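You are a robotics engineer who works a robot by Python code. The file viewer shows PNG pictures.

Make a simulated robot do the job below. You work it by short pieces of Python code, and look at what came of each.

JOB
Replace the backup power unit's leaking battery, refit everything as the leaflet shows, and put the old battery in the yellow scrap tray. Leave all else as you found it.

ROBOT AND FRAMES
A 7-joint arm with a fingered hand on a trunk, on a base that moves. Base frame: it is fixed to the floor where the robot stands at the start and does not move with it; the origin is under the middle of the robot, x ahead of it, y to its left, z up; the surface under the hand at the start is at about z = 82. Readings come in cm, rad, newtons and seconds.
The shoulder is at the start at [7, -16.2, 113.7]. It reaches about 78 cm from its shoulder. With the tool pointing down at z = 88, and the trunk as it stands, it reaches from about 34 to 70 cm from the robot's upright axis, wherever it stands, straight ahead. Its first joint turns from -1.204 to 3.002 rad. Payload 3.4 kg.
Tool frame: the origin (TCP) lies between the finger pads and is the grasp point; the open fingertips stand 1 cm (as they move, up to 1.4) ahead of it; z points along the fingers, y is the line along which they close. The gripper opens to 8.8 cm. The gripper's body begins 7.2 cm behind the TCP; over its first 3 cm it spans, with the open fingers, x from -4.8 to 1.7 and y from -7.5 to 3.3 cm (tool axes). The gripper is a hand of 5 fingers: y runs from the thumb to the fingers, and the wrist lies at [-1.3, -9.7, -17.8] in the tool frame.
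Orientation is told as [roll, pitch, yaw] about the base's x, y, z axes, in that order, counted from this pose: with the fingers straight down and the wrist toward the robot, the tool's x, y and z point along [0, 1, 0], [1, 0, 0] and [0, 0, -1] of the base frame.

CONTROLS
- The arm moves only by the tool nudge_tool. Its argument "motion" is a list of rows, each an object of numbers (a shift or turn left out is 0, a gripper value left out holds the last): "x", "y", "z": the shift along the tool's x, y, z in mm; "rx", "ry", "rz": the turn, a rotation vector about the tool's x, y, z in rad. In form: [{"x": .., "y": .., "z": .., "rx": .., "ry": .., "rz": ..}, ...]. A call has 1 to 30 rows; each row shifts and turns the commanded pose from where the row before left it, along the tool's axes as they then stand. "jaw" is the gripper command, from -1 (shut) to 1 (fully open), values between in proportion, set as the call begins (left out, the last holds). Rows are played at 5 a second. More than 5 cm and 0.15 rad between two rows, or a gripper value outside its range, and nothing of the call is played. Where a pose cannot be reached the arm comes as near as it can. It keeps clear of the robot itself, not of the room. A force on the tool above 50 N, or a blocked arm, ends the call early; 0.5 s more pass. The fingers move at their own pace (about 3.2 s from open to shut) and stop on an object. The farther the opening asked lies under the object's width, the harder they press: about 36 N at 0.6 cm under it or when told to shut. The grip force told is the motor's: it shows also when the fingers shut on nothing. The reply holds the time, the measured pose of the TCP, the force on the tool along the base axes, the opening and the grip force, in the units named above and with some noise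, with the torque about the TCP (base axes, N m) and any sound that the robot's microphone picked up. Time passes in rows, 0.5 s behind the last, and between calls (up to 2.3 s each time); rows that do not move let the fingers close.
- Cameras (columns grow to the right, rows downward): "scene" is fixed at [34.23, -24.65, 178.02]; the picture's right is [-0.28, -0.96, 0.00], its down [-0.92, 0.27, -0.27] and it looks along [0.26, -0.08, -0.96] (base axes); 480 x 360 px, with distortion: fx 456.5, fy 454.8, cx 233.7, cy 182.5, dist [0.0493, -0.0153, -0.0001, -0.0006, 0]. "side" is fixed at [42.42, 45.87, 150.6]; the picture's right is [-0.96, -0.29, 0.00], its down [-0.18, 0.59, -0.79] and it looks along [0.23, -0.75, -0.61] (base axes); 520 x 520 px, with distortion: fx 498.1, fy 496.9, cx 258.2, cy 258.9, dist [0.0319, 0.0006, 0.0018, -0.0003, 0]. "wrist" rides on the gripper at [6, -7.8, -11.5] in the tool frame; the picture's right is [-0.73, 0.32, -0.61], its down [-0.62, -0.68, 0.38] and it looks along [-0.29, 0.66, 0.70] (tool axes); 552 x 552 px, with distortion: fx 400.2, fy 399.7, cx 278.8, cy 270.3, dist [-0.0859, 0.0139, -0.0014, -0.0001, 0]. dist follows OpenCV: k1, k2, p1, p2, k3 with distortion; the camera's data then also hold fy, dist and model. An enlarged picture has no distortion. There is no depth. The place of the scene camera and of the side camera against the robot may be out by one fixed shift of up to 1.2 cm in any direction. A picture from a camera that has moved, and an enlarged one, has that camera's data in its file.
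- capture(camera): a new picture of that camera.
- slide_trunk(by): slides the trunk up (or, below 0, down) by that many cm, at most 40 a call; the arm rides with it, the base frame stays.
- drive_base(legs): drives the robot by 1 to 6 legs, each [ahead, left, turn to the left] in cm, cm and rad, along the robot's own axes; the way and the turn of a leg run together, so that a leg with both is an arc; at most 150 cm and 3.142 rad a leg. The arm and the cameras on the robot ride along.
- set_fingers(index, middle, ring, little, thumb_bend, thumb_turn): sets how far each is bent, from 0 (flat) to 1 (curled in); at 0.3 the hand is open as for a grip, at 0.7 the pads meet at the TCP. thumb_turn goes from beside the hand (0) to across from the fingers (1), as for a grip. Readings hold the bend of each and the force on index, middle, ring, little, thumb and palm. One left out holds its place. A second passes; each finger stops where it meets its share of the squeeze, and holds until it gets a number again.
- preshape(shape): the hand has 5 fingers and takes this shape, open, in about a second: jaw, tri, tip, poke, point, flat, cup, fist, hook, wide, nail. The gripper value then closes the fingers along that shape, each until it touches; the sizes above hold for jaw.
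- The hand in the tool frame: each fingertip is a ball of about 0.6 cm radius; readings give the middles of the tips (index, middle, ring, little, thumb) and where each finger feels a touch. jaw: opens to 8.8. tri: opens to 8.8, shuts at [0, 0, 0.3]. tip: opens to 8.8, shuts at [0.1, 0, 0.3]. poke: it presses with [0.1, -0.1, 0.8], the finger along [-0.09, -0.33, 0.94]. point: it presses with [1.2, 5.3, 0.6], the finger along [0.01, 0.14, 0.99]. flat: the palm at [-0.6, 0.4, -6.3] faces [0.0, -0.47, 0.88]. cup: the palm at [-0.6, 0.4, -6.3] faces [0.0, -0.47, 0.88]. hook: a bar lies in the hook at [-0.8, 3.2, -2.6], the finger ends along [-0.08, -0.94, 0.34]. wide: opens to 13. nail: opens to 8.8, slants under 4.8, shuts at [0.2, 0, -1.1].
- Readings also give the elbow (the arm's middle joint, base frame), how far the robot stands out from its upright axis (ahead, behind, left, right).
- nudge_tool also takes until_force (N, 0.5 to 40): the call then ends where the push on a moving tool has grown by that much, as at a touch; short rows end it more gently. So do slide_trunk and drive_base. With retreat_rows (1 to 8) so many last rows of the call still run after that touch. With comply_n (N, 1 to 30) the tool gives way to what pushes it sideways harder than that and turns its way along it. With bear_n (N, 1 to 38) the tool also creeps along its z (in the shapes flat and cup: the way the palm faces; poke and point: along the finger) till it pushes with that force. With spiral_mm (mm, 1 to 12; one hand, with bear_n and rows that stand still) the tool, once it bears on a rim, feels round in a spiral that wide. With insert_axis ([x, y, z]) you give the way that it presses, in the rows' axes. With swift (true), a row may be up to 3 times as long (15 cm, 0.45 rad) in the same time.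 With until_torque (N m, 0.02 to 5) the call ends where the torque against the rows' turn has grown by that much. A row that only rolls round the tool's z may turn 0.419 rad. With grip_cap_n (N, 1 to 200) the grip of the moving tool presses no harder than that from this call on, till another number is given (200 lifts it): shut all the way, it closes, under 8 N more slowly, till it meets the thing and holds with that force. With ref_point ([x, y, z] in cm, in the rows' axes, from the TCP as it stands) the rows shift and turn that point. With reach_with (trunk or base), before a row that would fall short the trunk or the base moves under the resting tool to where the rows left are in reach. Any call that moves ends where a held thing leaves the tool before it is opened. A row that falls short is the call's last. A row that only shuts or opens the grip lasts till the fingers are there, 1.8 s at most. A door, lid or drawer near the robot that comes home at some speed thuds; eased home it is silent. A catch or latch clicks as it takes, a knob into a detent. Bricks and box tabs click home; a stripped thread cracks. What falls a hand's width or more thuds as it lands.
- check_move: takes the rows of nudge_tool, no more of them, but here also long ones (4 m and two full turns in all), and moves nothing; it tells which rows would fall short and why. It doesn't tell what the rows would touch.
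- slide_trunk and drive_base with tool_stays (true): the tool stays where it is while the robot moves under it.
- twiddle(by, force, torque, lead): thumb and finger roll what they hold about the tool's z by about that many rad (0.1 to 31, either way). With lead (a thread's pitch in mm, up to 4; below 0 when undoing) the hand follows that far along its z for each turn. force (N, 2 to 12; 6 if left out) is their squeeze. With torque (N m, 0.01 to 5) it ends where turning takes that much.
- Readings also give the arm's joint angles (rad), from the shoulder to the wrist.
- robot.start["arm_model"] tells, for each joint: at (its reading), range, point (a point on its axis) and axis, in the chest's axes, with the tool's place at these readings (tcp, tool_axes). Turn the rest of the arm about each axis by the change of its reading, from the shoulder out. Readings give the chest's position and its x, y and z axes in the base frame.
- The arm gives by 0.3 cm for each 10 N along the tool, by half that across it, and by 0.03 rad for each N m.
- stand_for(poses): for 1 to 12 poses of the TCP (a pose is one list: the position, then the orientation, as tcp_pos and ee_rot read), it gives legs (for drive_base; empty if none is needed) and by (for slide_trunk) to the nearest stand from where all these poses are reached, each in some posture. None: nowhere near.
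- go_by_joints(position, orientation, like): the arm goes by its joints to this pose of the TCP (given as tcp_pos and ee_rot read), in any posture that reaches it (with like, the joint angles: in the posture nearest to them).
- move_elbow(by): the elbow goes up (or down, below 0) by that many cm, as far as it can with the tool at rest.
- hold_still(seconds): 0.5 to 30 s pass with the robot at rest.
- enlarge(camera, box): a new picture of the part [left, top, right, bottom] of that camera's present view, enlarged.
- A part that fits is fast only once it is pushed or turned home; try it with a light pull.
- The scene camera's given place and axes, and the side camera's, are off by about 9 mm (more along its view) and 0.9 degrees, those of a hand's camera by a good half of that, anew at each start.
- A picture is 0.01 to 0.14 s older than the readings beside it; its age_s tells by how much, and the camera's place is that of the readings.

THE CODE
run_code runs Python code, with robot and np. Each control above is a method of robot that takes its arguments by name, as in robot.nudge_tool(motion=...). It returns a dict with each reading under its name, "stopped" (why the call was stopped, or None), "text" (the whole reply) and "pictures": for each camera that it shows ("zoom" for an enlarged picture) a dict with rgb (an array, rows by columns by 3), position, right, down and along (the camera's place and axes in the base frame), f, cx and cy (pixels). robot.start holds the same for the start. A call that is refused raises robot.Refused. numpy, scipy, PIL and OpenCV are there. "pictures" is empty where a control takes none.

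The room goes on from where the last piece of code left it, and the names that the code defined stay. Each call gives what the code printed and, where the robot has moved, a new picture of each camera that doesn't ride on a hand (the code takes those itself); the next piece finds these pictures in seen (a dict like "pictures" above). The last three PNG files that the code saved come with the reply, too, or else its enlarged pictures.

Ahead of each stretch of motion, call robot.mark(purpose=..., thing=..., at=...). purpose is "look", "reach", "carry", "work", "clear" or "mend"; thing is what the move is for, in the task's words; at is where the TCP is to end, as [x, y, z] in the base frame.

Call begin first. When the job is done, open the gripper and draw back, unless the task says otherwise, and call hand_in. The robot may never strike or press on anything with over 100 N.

Request:
begin()

```text
The code runs in /workdir/runs/start0.
time: 0.0
tcp_pos: [50.63, -21.23, 100.72]
ee_rot: [0.001, 0.0, -0.001]
force: [-0.1, -0.5, 1.3]
wrist_torque: [0.04, 0.03, 0.0]
width: 8.76
grip_force: 0.1
shape: jaw
bend: [0.3, 0.3, 0.3, 0.3, 0.3, 0.97]
finger forces: [0.0, 0.0, 0.0, 0.1, 0.0, 0.0]
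fingertips: [[0.5, 4.93, 0.21], [-0.88, 4.89, 0.35], [-2.36, 4.96, 0.03], [-3.71, 4.83, -1.57], [0.0, -5.02, 0.03]]
joint angles: [1.471, 1.068, -1.269, 2.053, 1.096, -1.414, 0.967]
elbow: [24.59, -42.01, 112.64]
trunk travel left (down, up): [-62.3, 31.7]
robot x, y, heading: [0.12, -0.18, 0.002]
stands out: [56.9, 26.1, 26.1, 49.1]
chest position: [0.01, -0.14, 113.61]
chest axes: [[1.0, 0.0, -0.0006], [0.0, 1.0, 0.002], [0.0006, -0.002, 1.0]]
at 0 s; pictures: scene, side
```

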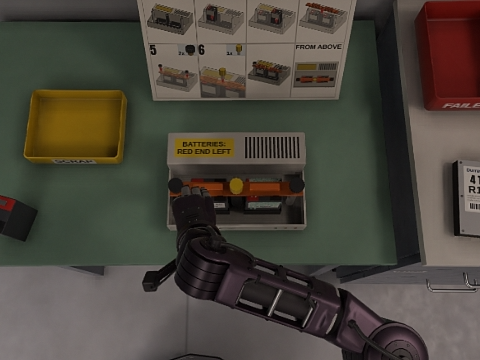

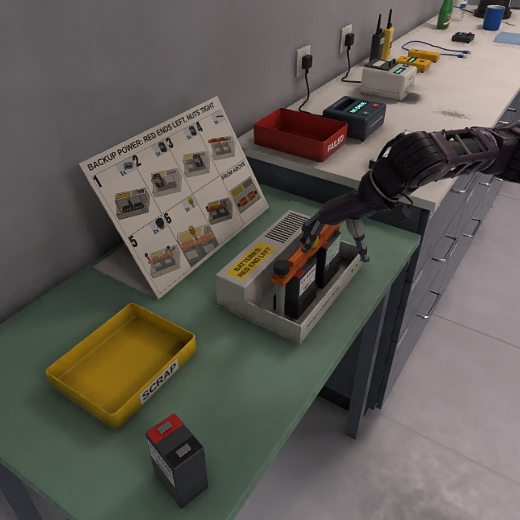

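```python
from PIL import Image
import cv2
def sv(p,name):
    Image.fromarray(np.asarray(p['rgb']).astype(np.uint8)).save(name)
def enl(cam,box,name):
    r=robot.enlarge(camera=cam,box=box)
    p=r['pictures']['zoom']; sv(p,name); return p
p=enl('side',[70,85,280,305],'a.png'); print(p['rgb'].shape, {k:v for k,v in p.items() if k!='rgb'})
p=enl('scene',[130,0,360,110],'b.png')
p=enl('scene',[155,120,320,245],'c.png')
print(robot.start.keys()); print(robot.start['arm_model'])
```

```text
(520, 520, 3) {'position': array([ 42.42,  45.87, 150.6 ]), 'right': array([-0.9556, -0.2946,  0.    ]), 'down': array([-0.1808,  0.5867, -0.7893]), 'along': array([ 0.2325, -0.7543, -0.614 ]), 'f': 1177.1, 'cx': 455.5, 'cy': 410.9, 'age_s': 0.109}
dict_keys(['stopped', 'text', 'time', 'tcp_pos', 'ee_rot', 'force', 'wrist_torque', 'width', 'grip_force', 'shape', 'bend', 'finger forces', 'fingertips', 'joint angles', 'elbow', 'trunk travel left (down, up)', 'robot x, y, heading', 'stands out', 'chest position', 'chest axes', 'pictures', 'arm_model'])
{'at': [1.47061, 1.06779, -1.26833, 2.05181, 1.09554, -1.41284, 0.96726], 'range': [[-1.15192, 2.96706], [-0.40143, 2.56563], [-2.56563, 2.56563], [0.03491, 2.51327], [-2.86234, 2.86234], [-1.41372, 1.41372], [-3.00197, 3.00197]], 'point': [[6.93, -9.28, 0.02], [6.93, -15.94, 0.04], [11.37, -24.06, -0.39], [24.2, -41.7, -0.78], [31.08, -36.51, 1.13], [40.7, -22.06, 4.86], [44.02, -22.08, 0.47]], 'axis': [[0.0, -1.0, 0.002], [-0.0993, -0.002, -0.9951], [0.4796, -0.8763, -0.0461], [-0.1649, -0.1416, 0.9761], [0.5422, 0.8137, 0.2097], [0.6572, -0.5661, 0.4977], [0.6024, -0.0024, -0.7982]], 'slides': [False, False, False, False, False, False, False], 'tcp': [50.41, -20.86, -12.92], 'tool_axes': [[0.0001, 1.0, -0.003], [1.0, -0.0001, 0.0007], [0.0007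, -0.003, -1.0]]}
at 0 s; pictures: a.png, b.png, c.png
```

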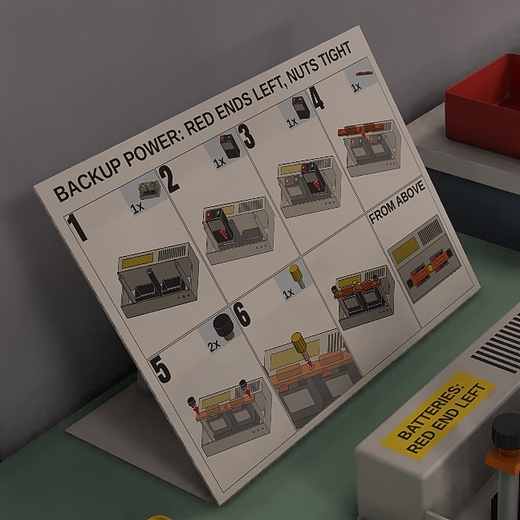

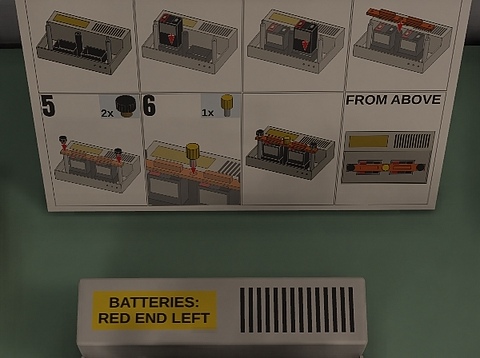

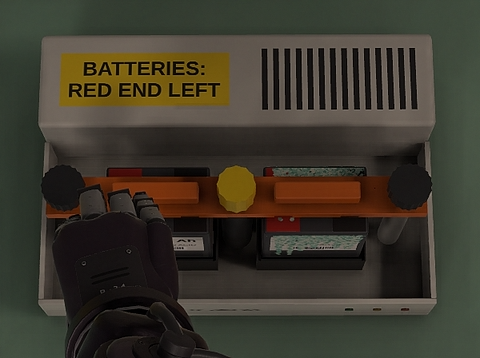

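```python
def multi(cam,boxes,name,cols=2):
    ims=[]
    for b in boxes:
        p=robot.enlarge(camera=cam,box=b)['pictures']['zoom']; ims.append(np.asarray(p['rgb']).astype(np.uint8))
    h=max(i.shape[0] for i in ims); w=max(i.shape[1] for i in ims)
    rows=(len(ims)+cols-1)//cols
    out=np.zeros((rows*h,cols*w,3),np.uint8)
    for k,i in enumerate(ims):
        out[(k//cols)*h:(k//cols)*h+i.shape[0],(k%cols)*w:(k%cols)*w+i.shape[1]]=i
    Image.fromarray(out).save(name)
multi('scene',[[140,0,200,45],[190,0,250,45],[240,0,300,45],[290,0,350,45],[140,42,210,98],[190,42,260,98],[235,42,305,98],[280,42,350,98]],'a.png',3)
multi('side',[[90,145,175,230],[130,125,215,210],[160,110,245,195],[190,95,275,180],[120,200,205,285],[160,185,245,270]],'b.png',3)
multi('side',[[210,200,370,360],[260,220,350,310],[130,405,235,510],[265,260,365,350]],'c.png',2)
```

```text
at 0 s; pictures: a.png, b.png, c.png
```

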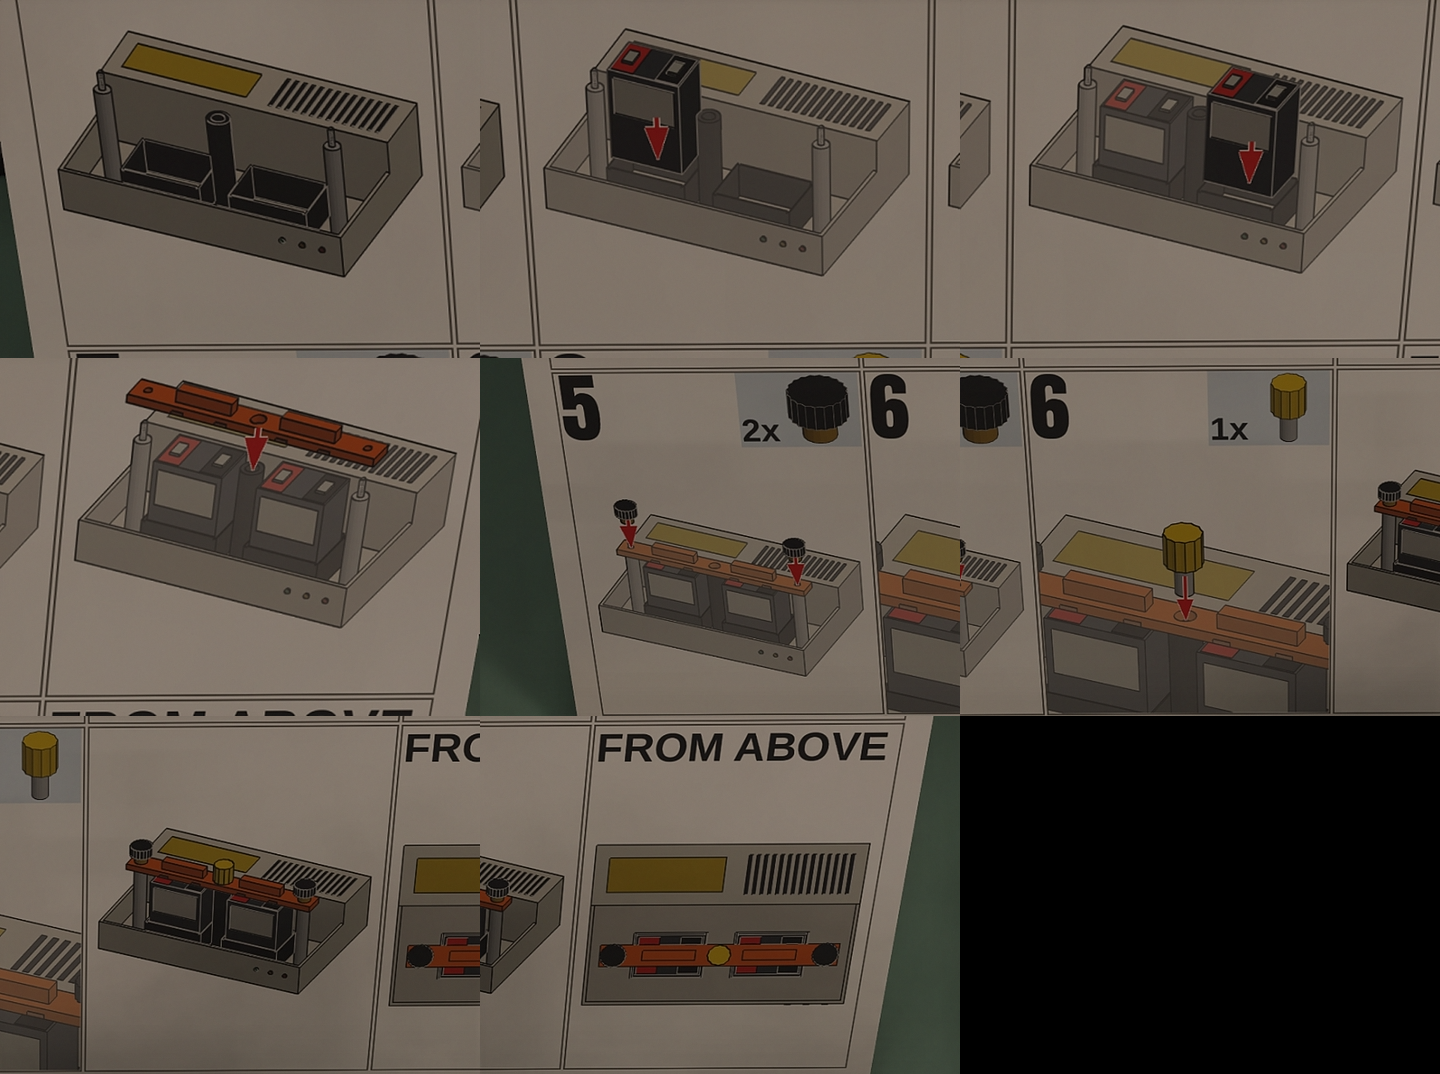

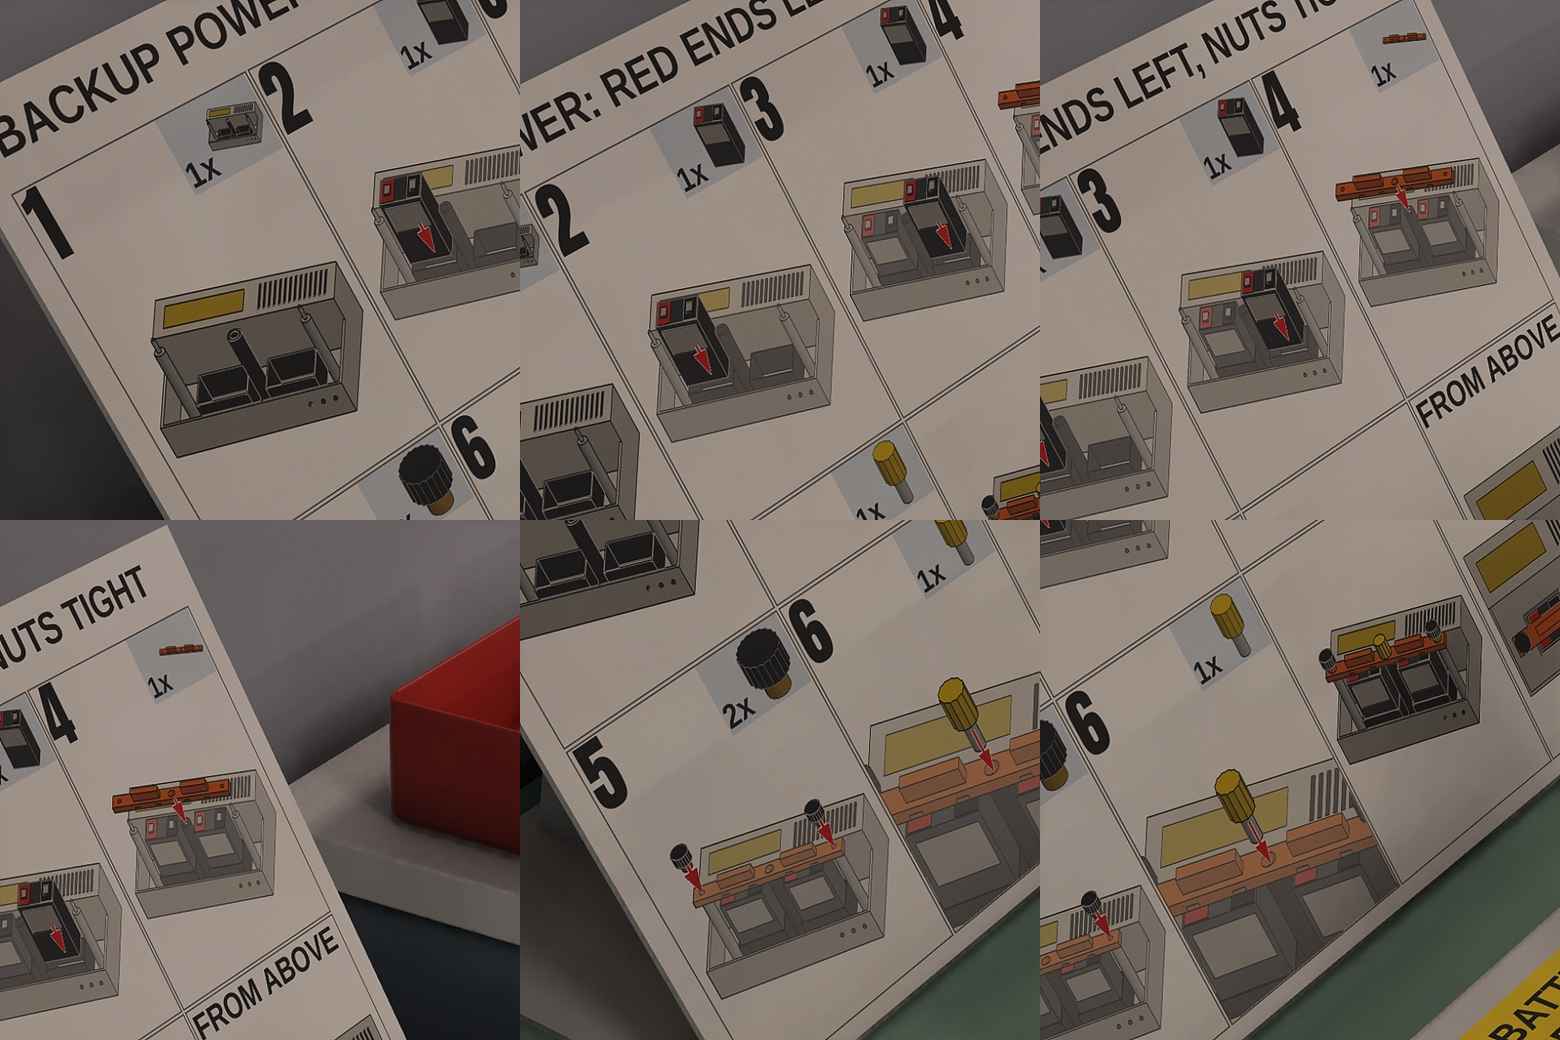

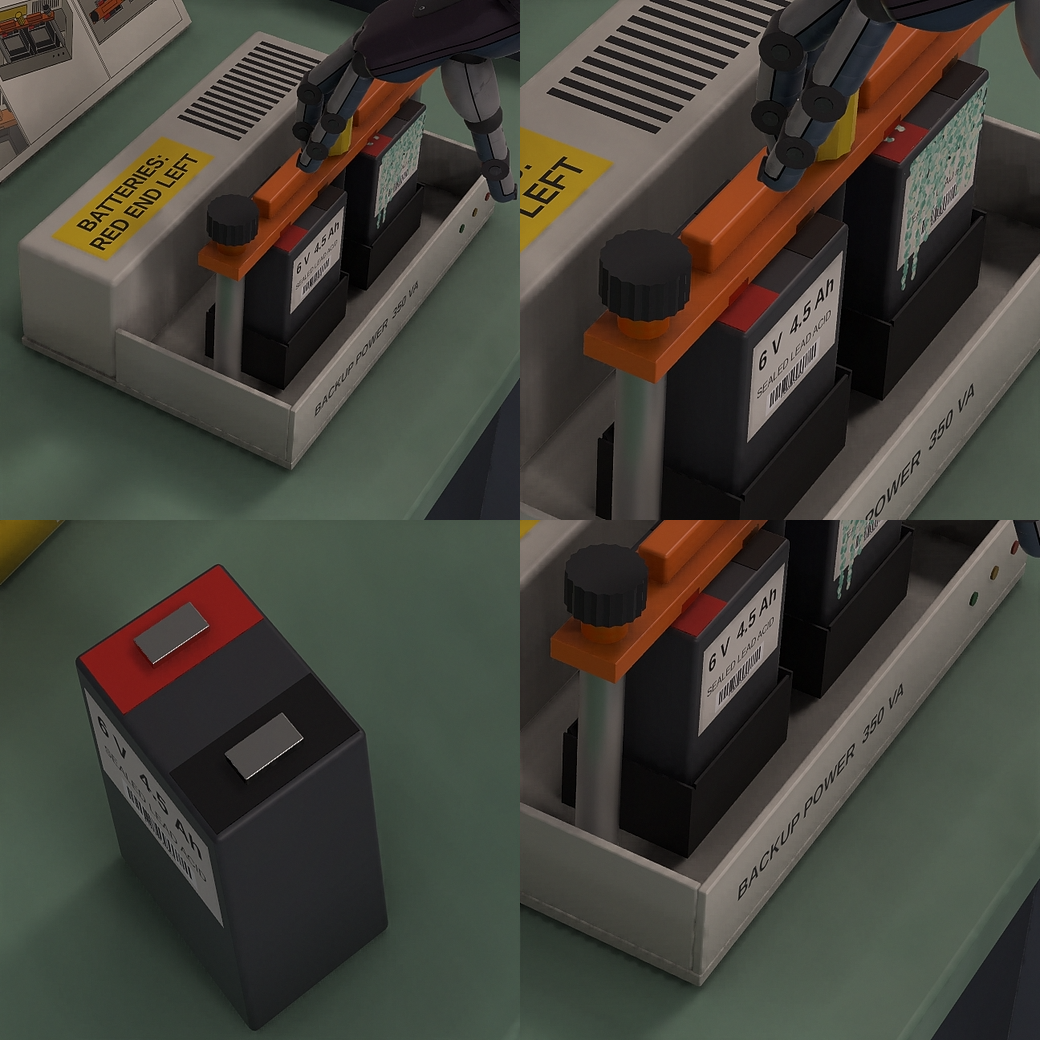

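```python
r=robot.capture(camera='wrist'); W0=r['pictures']['wrist']; sv(W0,'a.png'); print({k:v for k,v in W0.items() if k!='rgb'})
print({k:v for k,v in robot.start['pictures']['scene'].items() if k!='rgb'})
print({k:v for k,v in robot.start['pictures']['side'].items() if k!='rgb'})
multi('scene',[[160,165,240,225],[230,165,310,225],[0,185,80,245],[15,80,135,170]],'b.png',2)
print(r['text'])
```

```text
{'position': array([ 42.78, -15.33, 111.97]), 'right': array([ 0.3227, -0.727 ,  0.606 ]), 'down': array([-0.6815, -0.6228, -0.3843]), 'along': array([ 0.6568, -0.2891, -0.6965]), 'f': 400.2, 'cx': 278.8, 'cy': 270.3, 'fy': 399.7, 'dist': array([-0.0859,  0.0139, -0.0014, -0.0001,  0.    ]), 'model': 'radial', 'age_s': 0.042}
{'position': array([ 34.23, -24.65, 178.02]), 'right': array([-0.2781, -0.9605,  0.    ]), 'down': array([-0.9237,  0.2675, -0.2743]), 'along': array([ 0.2635, -0.0763, -0.9616]), 'f': 456.5, 'cx': 233.7, 'cy': 182.5, 'fy': 454.8, 'dist': array([ 0.0493, -0.0153, -0.0001, -0.0006,  0.    ]), 'model': 'radial', 'age_s': 0.105}
{'position': array([ 42.42,  45.87, 150.6 ]), 'right': array([-0.9556, -0.2946,  0.    ]), 'down': array([-0.1808,  0.5867, -0.7893]), 'along': array([ 0.2325, -0.7543, -0.614 ]), 'f': 498.1, 'cx': 258.2, 'cy': 258.9, 'fy': 496.9, 'dist': array([ 0.0319,  0.0006,  0.0018, -0.0003,  0.    ]), 'model': 'radial', 'age_s': 0.109}
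taken
at 0 s; pictures: a.png, b.png
```

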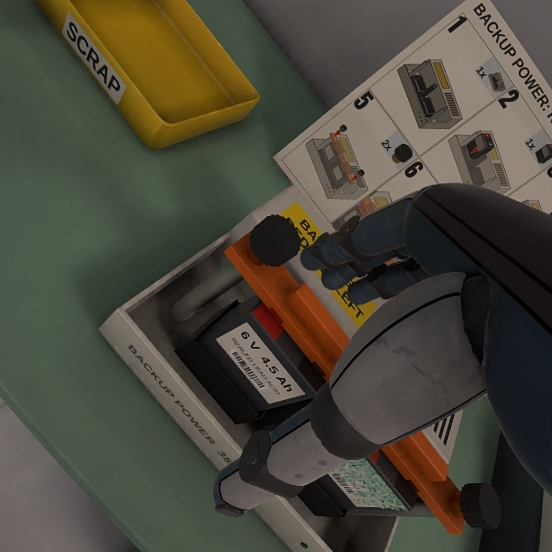

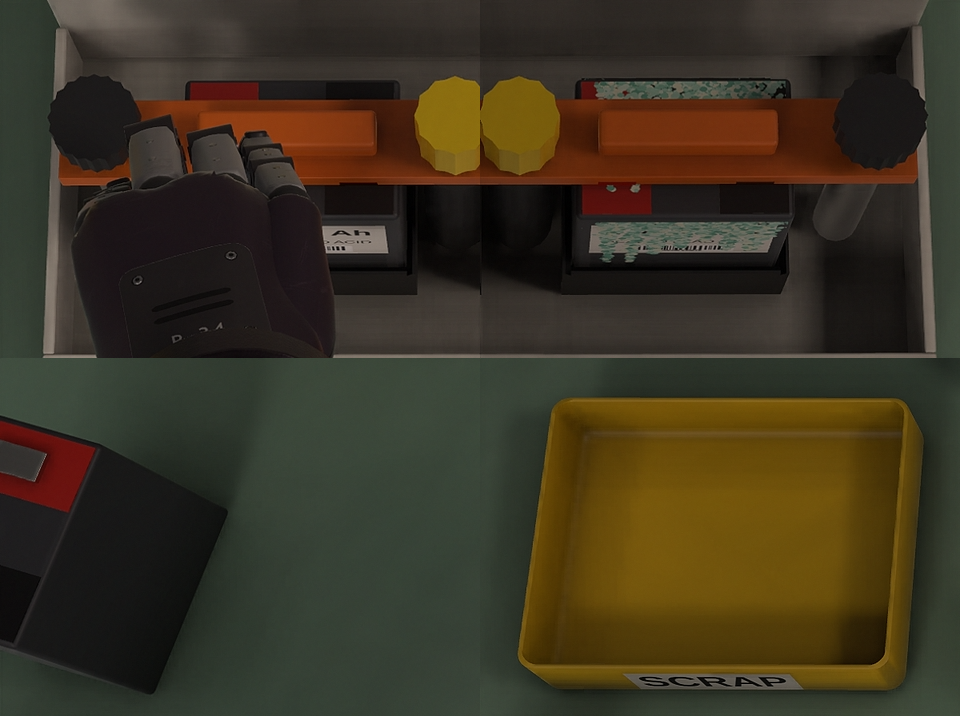

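```python
from PIL import ImageDraw
from scipy.spatial.transform import Rotation as Rot
from scipy.optimize import least_squares
np.set_printoptions(precision=3,suppress=True,linewidth=160)
Z={}
LAST={'r':robot.start}
def zoom(cam,box,key):
    r=robot.enlarge(camera=cam,box=[int(round(b)) for b in box]); p=dict(r['pictures']['zoom']); p['cam']=cam; p['box']=box
    p['tcp']=np.array(LAST['r']['tcp_pos']); p['rot']=np.array(LAST['r']['ee_rot'])
    Z[key]=p; return p
def cap(cam,key):
    r=robot.capture(camera=cam); p=dict(r['pictures'][cam]); p['cam']=cam
    p['tcp']=np.array(LAST['r']['tcp_pos']); p['rot']=np.array(LAST['r']['ee_rot'])
    Z[key]=p; return p
def render(key,scale=2,gain=1.0,gamma=0.7,marks=None,grid=True):
    p=Z[key]; a=np.asarray(p['rgb']).astype(float)/255
    a=np.clip((a*gain)**gamma,0,1)
    im=Image.fromarray((a*255).astype(np.uint8)); w,h=im.size
    im=im.resize((int(w*scale),int(h*scale)),Image.BICUBIC); d=ImageDraw.Draw(im)
    if grid:
        for u in range(0,w,50):
            d.line([((u+.5)*scale,0),((u+.5)*scale,8)],fill=(0,255,255)); d.text(((u+.5)*scale+2,8),str(u),fill=(0,255,255))
        for v in range(50,h,50):
            d.line([(0,(v+.5)*scale),(8,(v+.5)*scale)],fill=(0,255,255)); d.text((10,(v+.5)*scale-5),str(v),fill=(0,255,255))
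    d.text((w*scale-60,h*scale-14),key,fill=(255,255,0))
    for m in (marks or []):
        if len(m)==2 and np.ndim(m[0])==0:
            x,y=(m[0]+.5)*scale,(m[1]+.5)*scale
            d.line([(x-5,y),(x+5,y)],fill=(0,255,0)); d.line([(x,y-5),(x,y+5)],fill=(0,255,0))
        else:
            d.line([((q[0]+.5)*scale,(q[1]+.5)*scale) for q in m],fill=(0,255,0))
    return im
def show(keys,name,cols=2,marks=None,**kw):
    if isinstance(keys,str): keys=[keys]
    ims=[render(k,marks=(marks(k) if marks else None),**kw) for k in keys]
    w=max(i.size[0] for i in ims); h=max(i.size[1] for i in ims); cols=min(cols,len(ims)); rows=(len(ims)+cols-1)//cols
    out=Image.new('RGB',(w*cols,h*rows))
    for k,i in enumerate(ims): out.paste(i,((k%cols)*w,(k//cols)*h))
    out.save(name)
zoom('scene',[155,120,320,245],'sc1'); zoom('side',[210,200,370,360],'si1'); cap('wrist','w0')
show('sc1','a.png',grid=False); show('si1','b.png',grid=False); show('w0','c.png',grid=False)
```

```text
at 0 s; pictures: a.png, b.png, c.png
```

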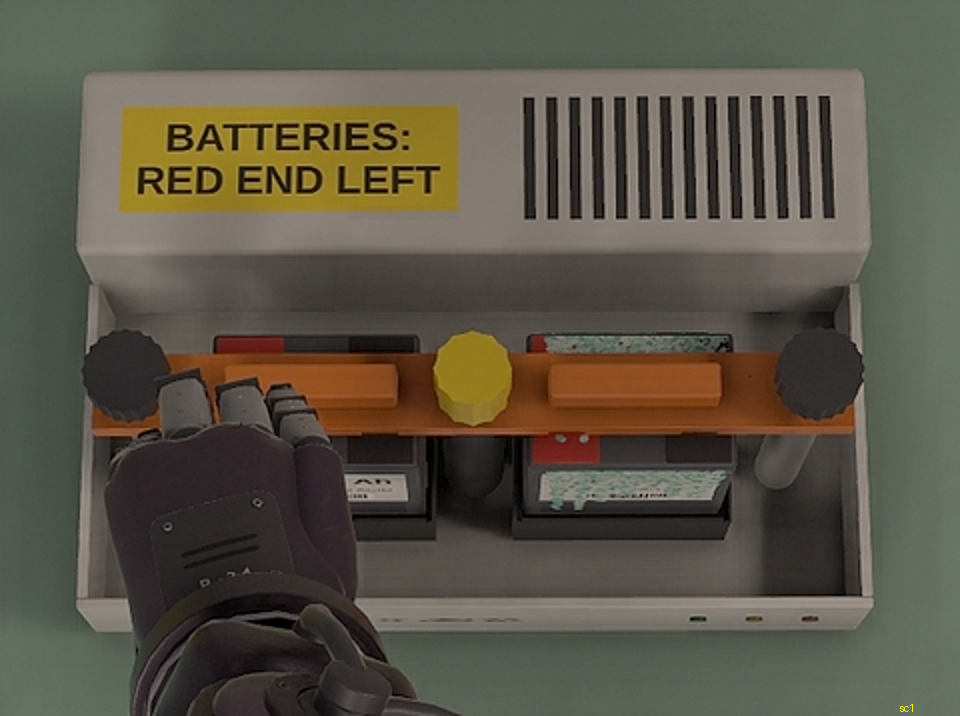

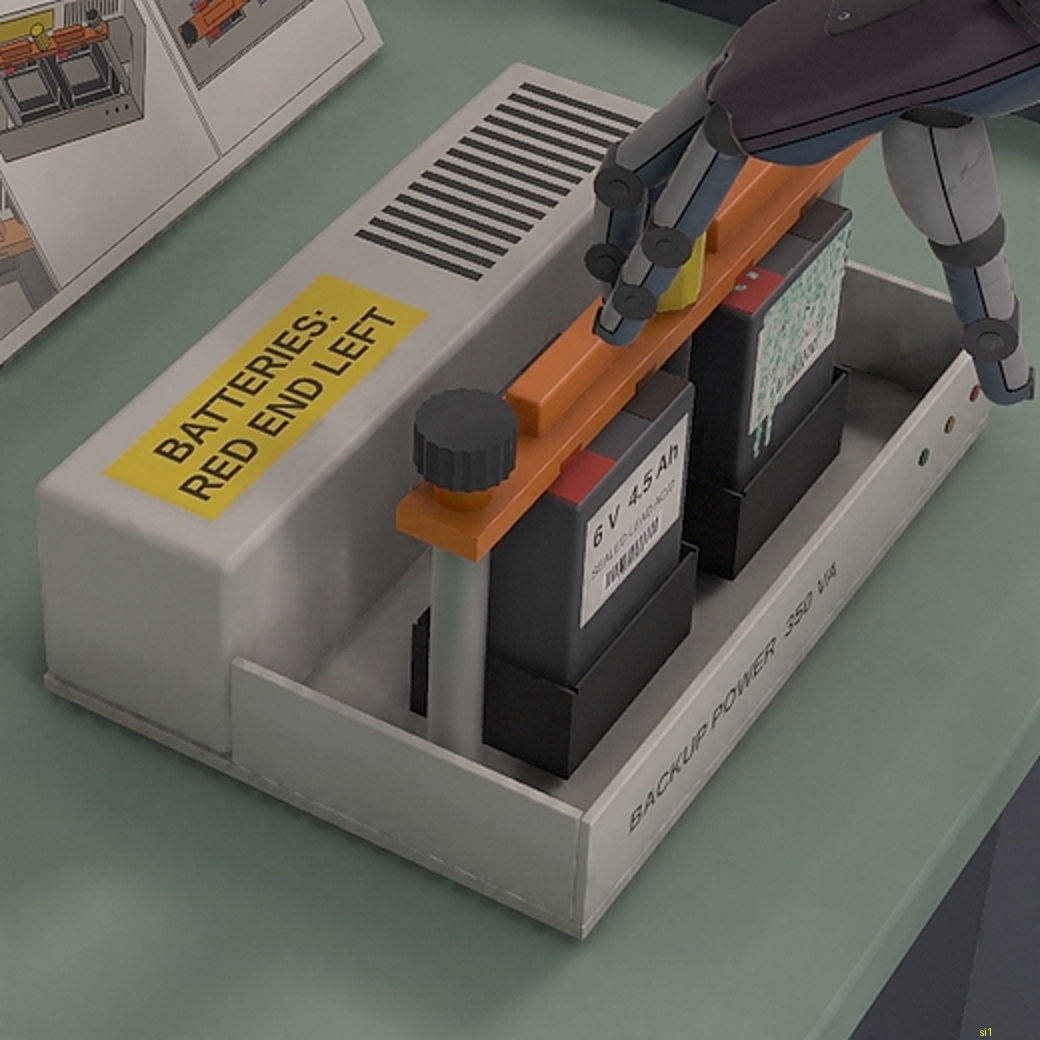

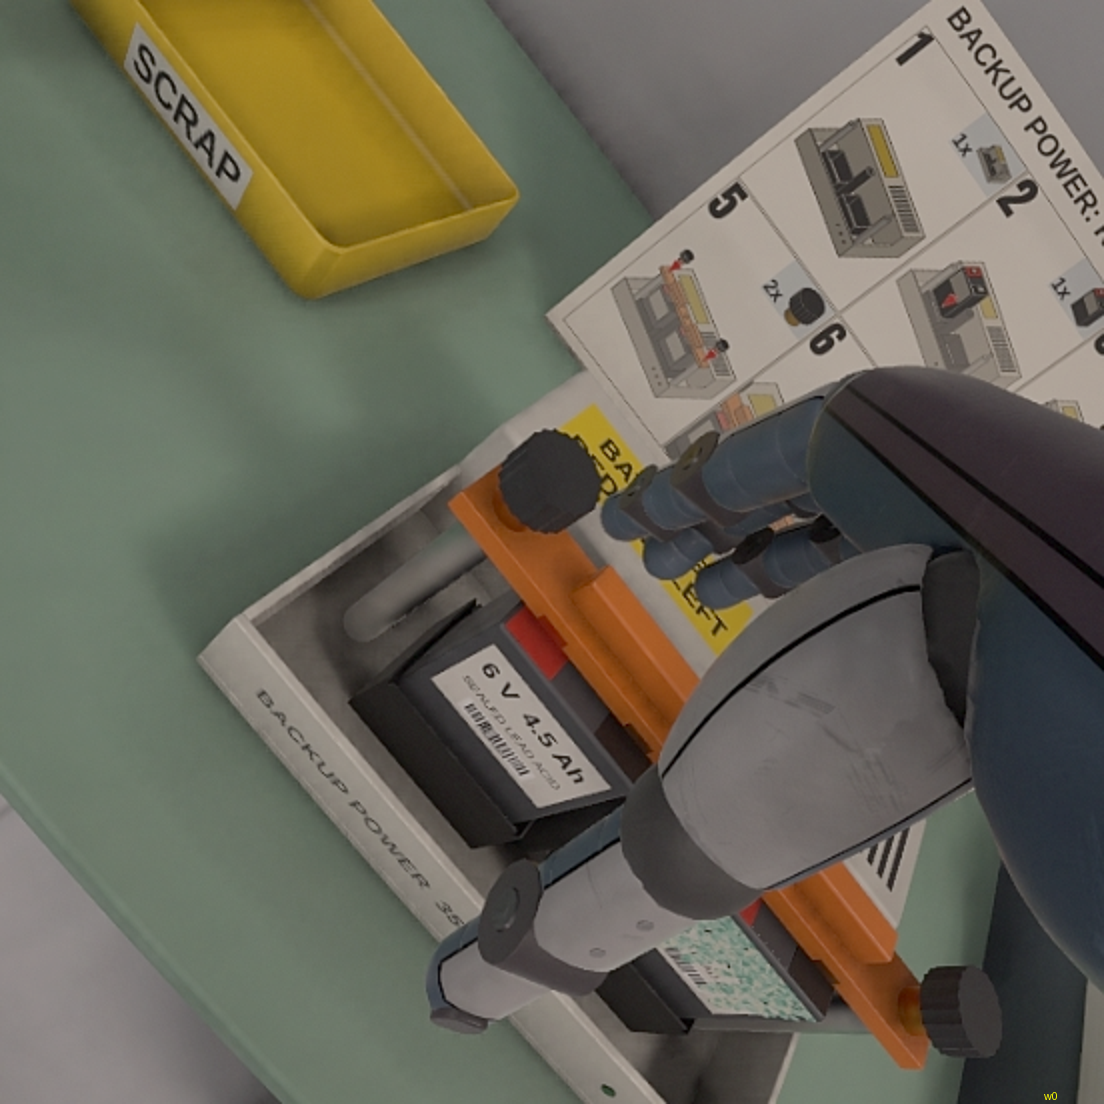

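```python
def Rcam(p):
    R=np.array([p['right'],p['down'],p['along']]).T
    U,S,Vt=np.linalg.svd(R); return U@Vt
COR={'scene':np.zeros(6),'side':np.zeros(6),'wrist':np.zeros(6)}  # shift(cm), rotvec in camera axes
def pose(p,cor=None):
    c=(cor or COR)[p['cam']]; R=Rcam(p)
    return np.array(p['position'])+R@c[:3], R@Rot.from_rotvec(c[3:]).as_matrix()
def proj(key,X,cor=None):
    p=Z[key]; C,R=pose(p,cor); q=(np.atleast_2d(X)-C)@R
    x=q[:,0]/q[:,2]; y=q[:,1]/q[:,2]
    if 'dist' in p:
        k1,k2,p1,p2,k3=p['dist']; r2=x*x+y*y; s=1+k1*r2+k2*r2**2+k3*r2**3
        x,y=x*s+2*p1*x*y+p2*(r2+2*x*x), y*s+p1*(r2+2*y*y)+2*p2*x*y
    o=np.c_[p['f']*x+p['cx'],p.get('fy',p['f'])*y+p['cy']]
    return o[0] if np.ndim(X)==1 else o
def ray(key,u,v,cor=None):
    p=Z[key]; C,R=pose(p,cor)
    if 'dist' in p:
        K=np.array([[p['f'],0,p['cx']],[0,p['fy'],p['cy']],[0,0,1]])
        x,y=cv2.undistortPointsIter(np.array([[[u,v]]],float),K,np.array(p['dist']),None,None,(3,50,1e-9))[0,0]
    else: x,y=(u-p['cx'])/p['f'],(v-p['cy'])/p['f']
    d=R@np.array([x,y,1]); return C,d/np.linalg.norm(d)
def D(key,x,y,s=2): return (key,x/s-.5,y/s-.5)
def tri(obs,cor=None):
    A=np.zeros((3,3)); b=np.zeros(3); rs=[ray(*o,cor=cor) for o in obs]
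    for C,d in rs:
        M=np.eye(3)-np.outer(d,d); A+=M; b+=M@C
    X=np.linalg.solve(A,b); return X,np.array([np.linalg.norm(np.cross(X-C,d)) for C,d in rs])
def onz(o,z,cor=None):
    C,d=ray(*o,cor=cor); return C+d*(z-C[2])/d[2]
try: ray('w0',1,1)
except Exception as e:
    print(e)
    def ray(key,u,v,cor=None):
        p=Z[key]; C,R=pose(p,cor)
        x0,y0=(u-p['cx'])/p['f'],(v-p['cy'])/p.get('fy',p['f']); x,y=x0,y0
        if 'dist' in p:
            k1,k2,p1,p2,k3=p['dist']
            for _ in range(30):
                r2=x*x+y*y; s=1+k1*r2+k2*r2**2+k3*r2**3
                x,y=(x0-2*p1*x*y-p2*(r2+2*x*x))/s,(y0-p1*(r2+2*y*y)-2*p2*x*y)/s
        d=R@np.array([x,y,1]); return C,d/np.linalg.norm(d)
OBS={
'labTL':[D('sc1',123,107),D('si1',105,471),D('w0',594,404)],
'labTR':[D('sc1',457,106),D('si1',326,273)],
'labBL':[D('sc1',119,212),D('si1',212,521)],
'labBR':[D('sc1',458,211),D('si1',429,314)],
'ventTL':[D('sc1',524,98),D('si1',354,235)],
'ventBL':[D('sc1',525,219),D('si1',477,282)],
'ventTR':[D('sc1',830,96),D('si1',525,82)],
'ventBR':[D('sc1',835,218),D('w0',892,892)],
'caseFLtop':[D('sc1',77,599),D('si1',584,816),D('w0',241,615)],
'caseFLbot':[D('sc1',95,631),D('si1',584,940),D('w0',198,659)],
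'ledG':[D('sc1',698,619),D('si1',924,457),D('w0',608,1090)],
'ledY':[D('sc1',754,619),D('si1',950,425)],
'ledR':[D('sc1',810,619),D('si1',975,393)],
'nutL':[D('sc1',126,371),D('si1',464,420),D('w0',560,476)],
'nutR':[D('sc1',822,368),D('w0',981,1011)],
'barFLbot':[D('sc1',95,436),D('si1',477,561),D('w0',448,504)],
'barFRbot':[D('sc1',852,434),D('w0',905,1067)],
'pockRFLbot':[D('sc1',514,539),D('si1',733,579)],
'pockLFRbot':[D('sc1',436,540),D('si1',691,631),D('w0',474,848)],
'pockLFLbot':[D('si1',567,779),D('w0',349,703)],
'pockRFRbot':[D('sc1',725,539),D('w0',631,1031)],
'redRFL':[D('sc1',531,463),D('si1',752,313)],
'redRFR':[D('sc1',599,463),D('si1',785,279)],
'redLFL':[D('si1',577,504),D('w0',505,625)],
'redLFR':[D('si1',616,461),D('w0',550,679)],
}
for k,o in OBS.items():
    X,e=tri(o); print(k,X,e)
```

```text
labTL [ 70.309 -22.661  90.567] [0.24  0.509 0.324]
labTR [ 67.056 -34.182  90.15 ] [0.354 0.354]
labBL [ 66.592 -21.523  90.123] [0.302 0.302]
labBR [ 63.298 -33.113  90.066] [0.299 0.299]
ventTL [ 66.79  -36.603  90.023] [0.296 0.296]
ventBL [ 62.347 -35.325  89.984] [0.324 0.324]
ventTR [ 63.779 -47.229  89.989] [0.322 0.322]
ventBR [ 59.398 -45.676  91.062] [0.061 0.061]
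caseFLtop [ 54.329 -16.525  86.845] [0.181 0.508 0.39 ]
caseFLbot [ 54.103 -16.479  82.013] [0.16  0.55  0.496]
ledG [ 47.904 -37.675  84.779] [0.109 0.534 0.482]
ledY [ 47.213 -39.607  84.392] [0.278 0.278]
ledR [ 46.659 -41.559  84.39 ] [0.268 0.268]
nutL [ 58.983 -20.656  96.561] [0.18  0.42  0.287]
nutR [ 52.933 -42.187  97.159] [0.081 0.081]
barFLbot [ 58.133 -18.966  93.251] [0.147 0.517 0.419]
barFRbot [ 51.312 -43.131  93.892] [0.15 0.15]
pockRFLbot [ 52.834 -32.247  82.421] [0.304 0.304]
pockLFRbot [ 53.754 -29.495  82.75 ] [0.11  0.575 0.518]
pockLFLbot [ 55.91  -22.193  82.464] [0.488 0.488]
pockRFRbot [ 50.891 -39.666  83.403] [0.111 0.111]
redRFL [ 53.166 -32.729  92.579] [0.303 0.303]
redRFR [ 52.562 -34.943  92.434] [0.303 0.303]
redLFL [ 56.093 -22.512  92.914] [0.46 0.46]
redLFR [ 55.444 -24.531  93.06 ] [0.468 0.468]
at 0 s; pictures: none, as the robot has not moved
```

```python
zoom('scene',[10,0,210,175],'sc2'); zoom('side',[40,230,250,440],'si2'); zoom('wrist',[280,200,400,320],'w0f'); zoom('wrist',[195,420,315,540],'w0t'); zoom('side',[290,190,380,280],'si3')
R0=np.array([[0,1,0],[1,0,0],[0,0,-1.]]).T
def Rtool(rot): return Rot.from_euler('xyz',rot).as_matrix()@R0
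def eul(R): return Rot.from_matrix(R@R0.T).as_euler('xyz')
def tips(r): return np.array(r['tcp_pos'])+np.array(r['fingertips'])@Rtool(r['ee_rot']).T
def circ3(c,rad,n=(0,0,1),N=40):
    n=np.array(n,float); n/=np.linalg.norm(n); a=np.cross(n,[1,0,0.3]); a/=np.linalg.norm(a); b=np.cross(n,a); t=np.linspace(0,2*np.pi,N)
    return np.array(c)+rad*(np.outer(np.cos(t),a)+np.outer(np.sin(t),b))
def ballmarks(key,P,rad=0.6):
    C,_=pose(Z[key]); return [proj(key,circ3(q,rad,q-C)) for q in P]
T0=tips(robot.start)
show('sc2','a.png',grid=False); show('si2','b.png',grid=False); show(['w0f','w0t','si3'],'c.png',scale=1.5,grid=False,marks=lambda k:ballmarks(k,T0))
```

```text
at 0 s; pictures: a.png, b.png, c.png
```

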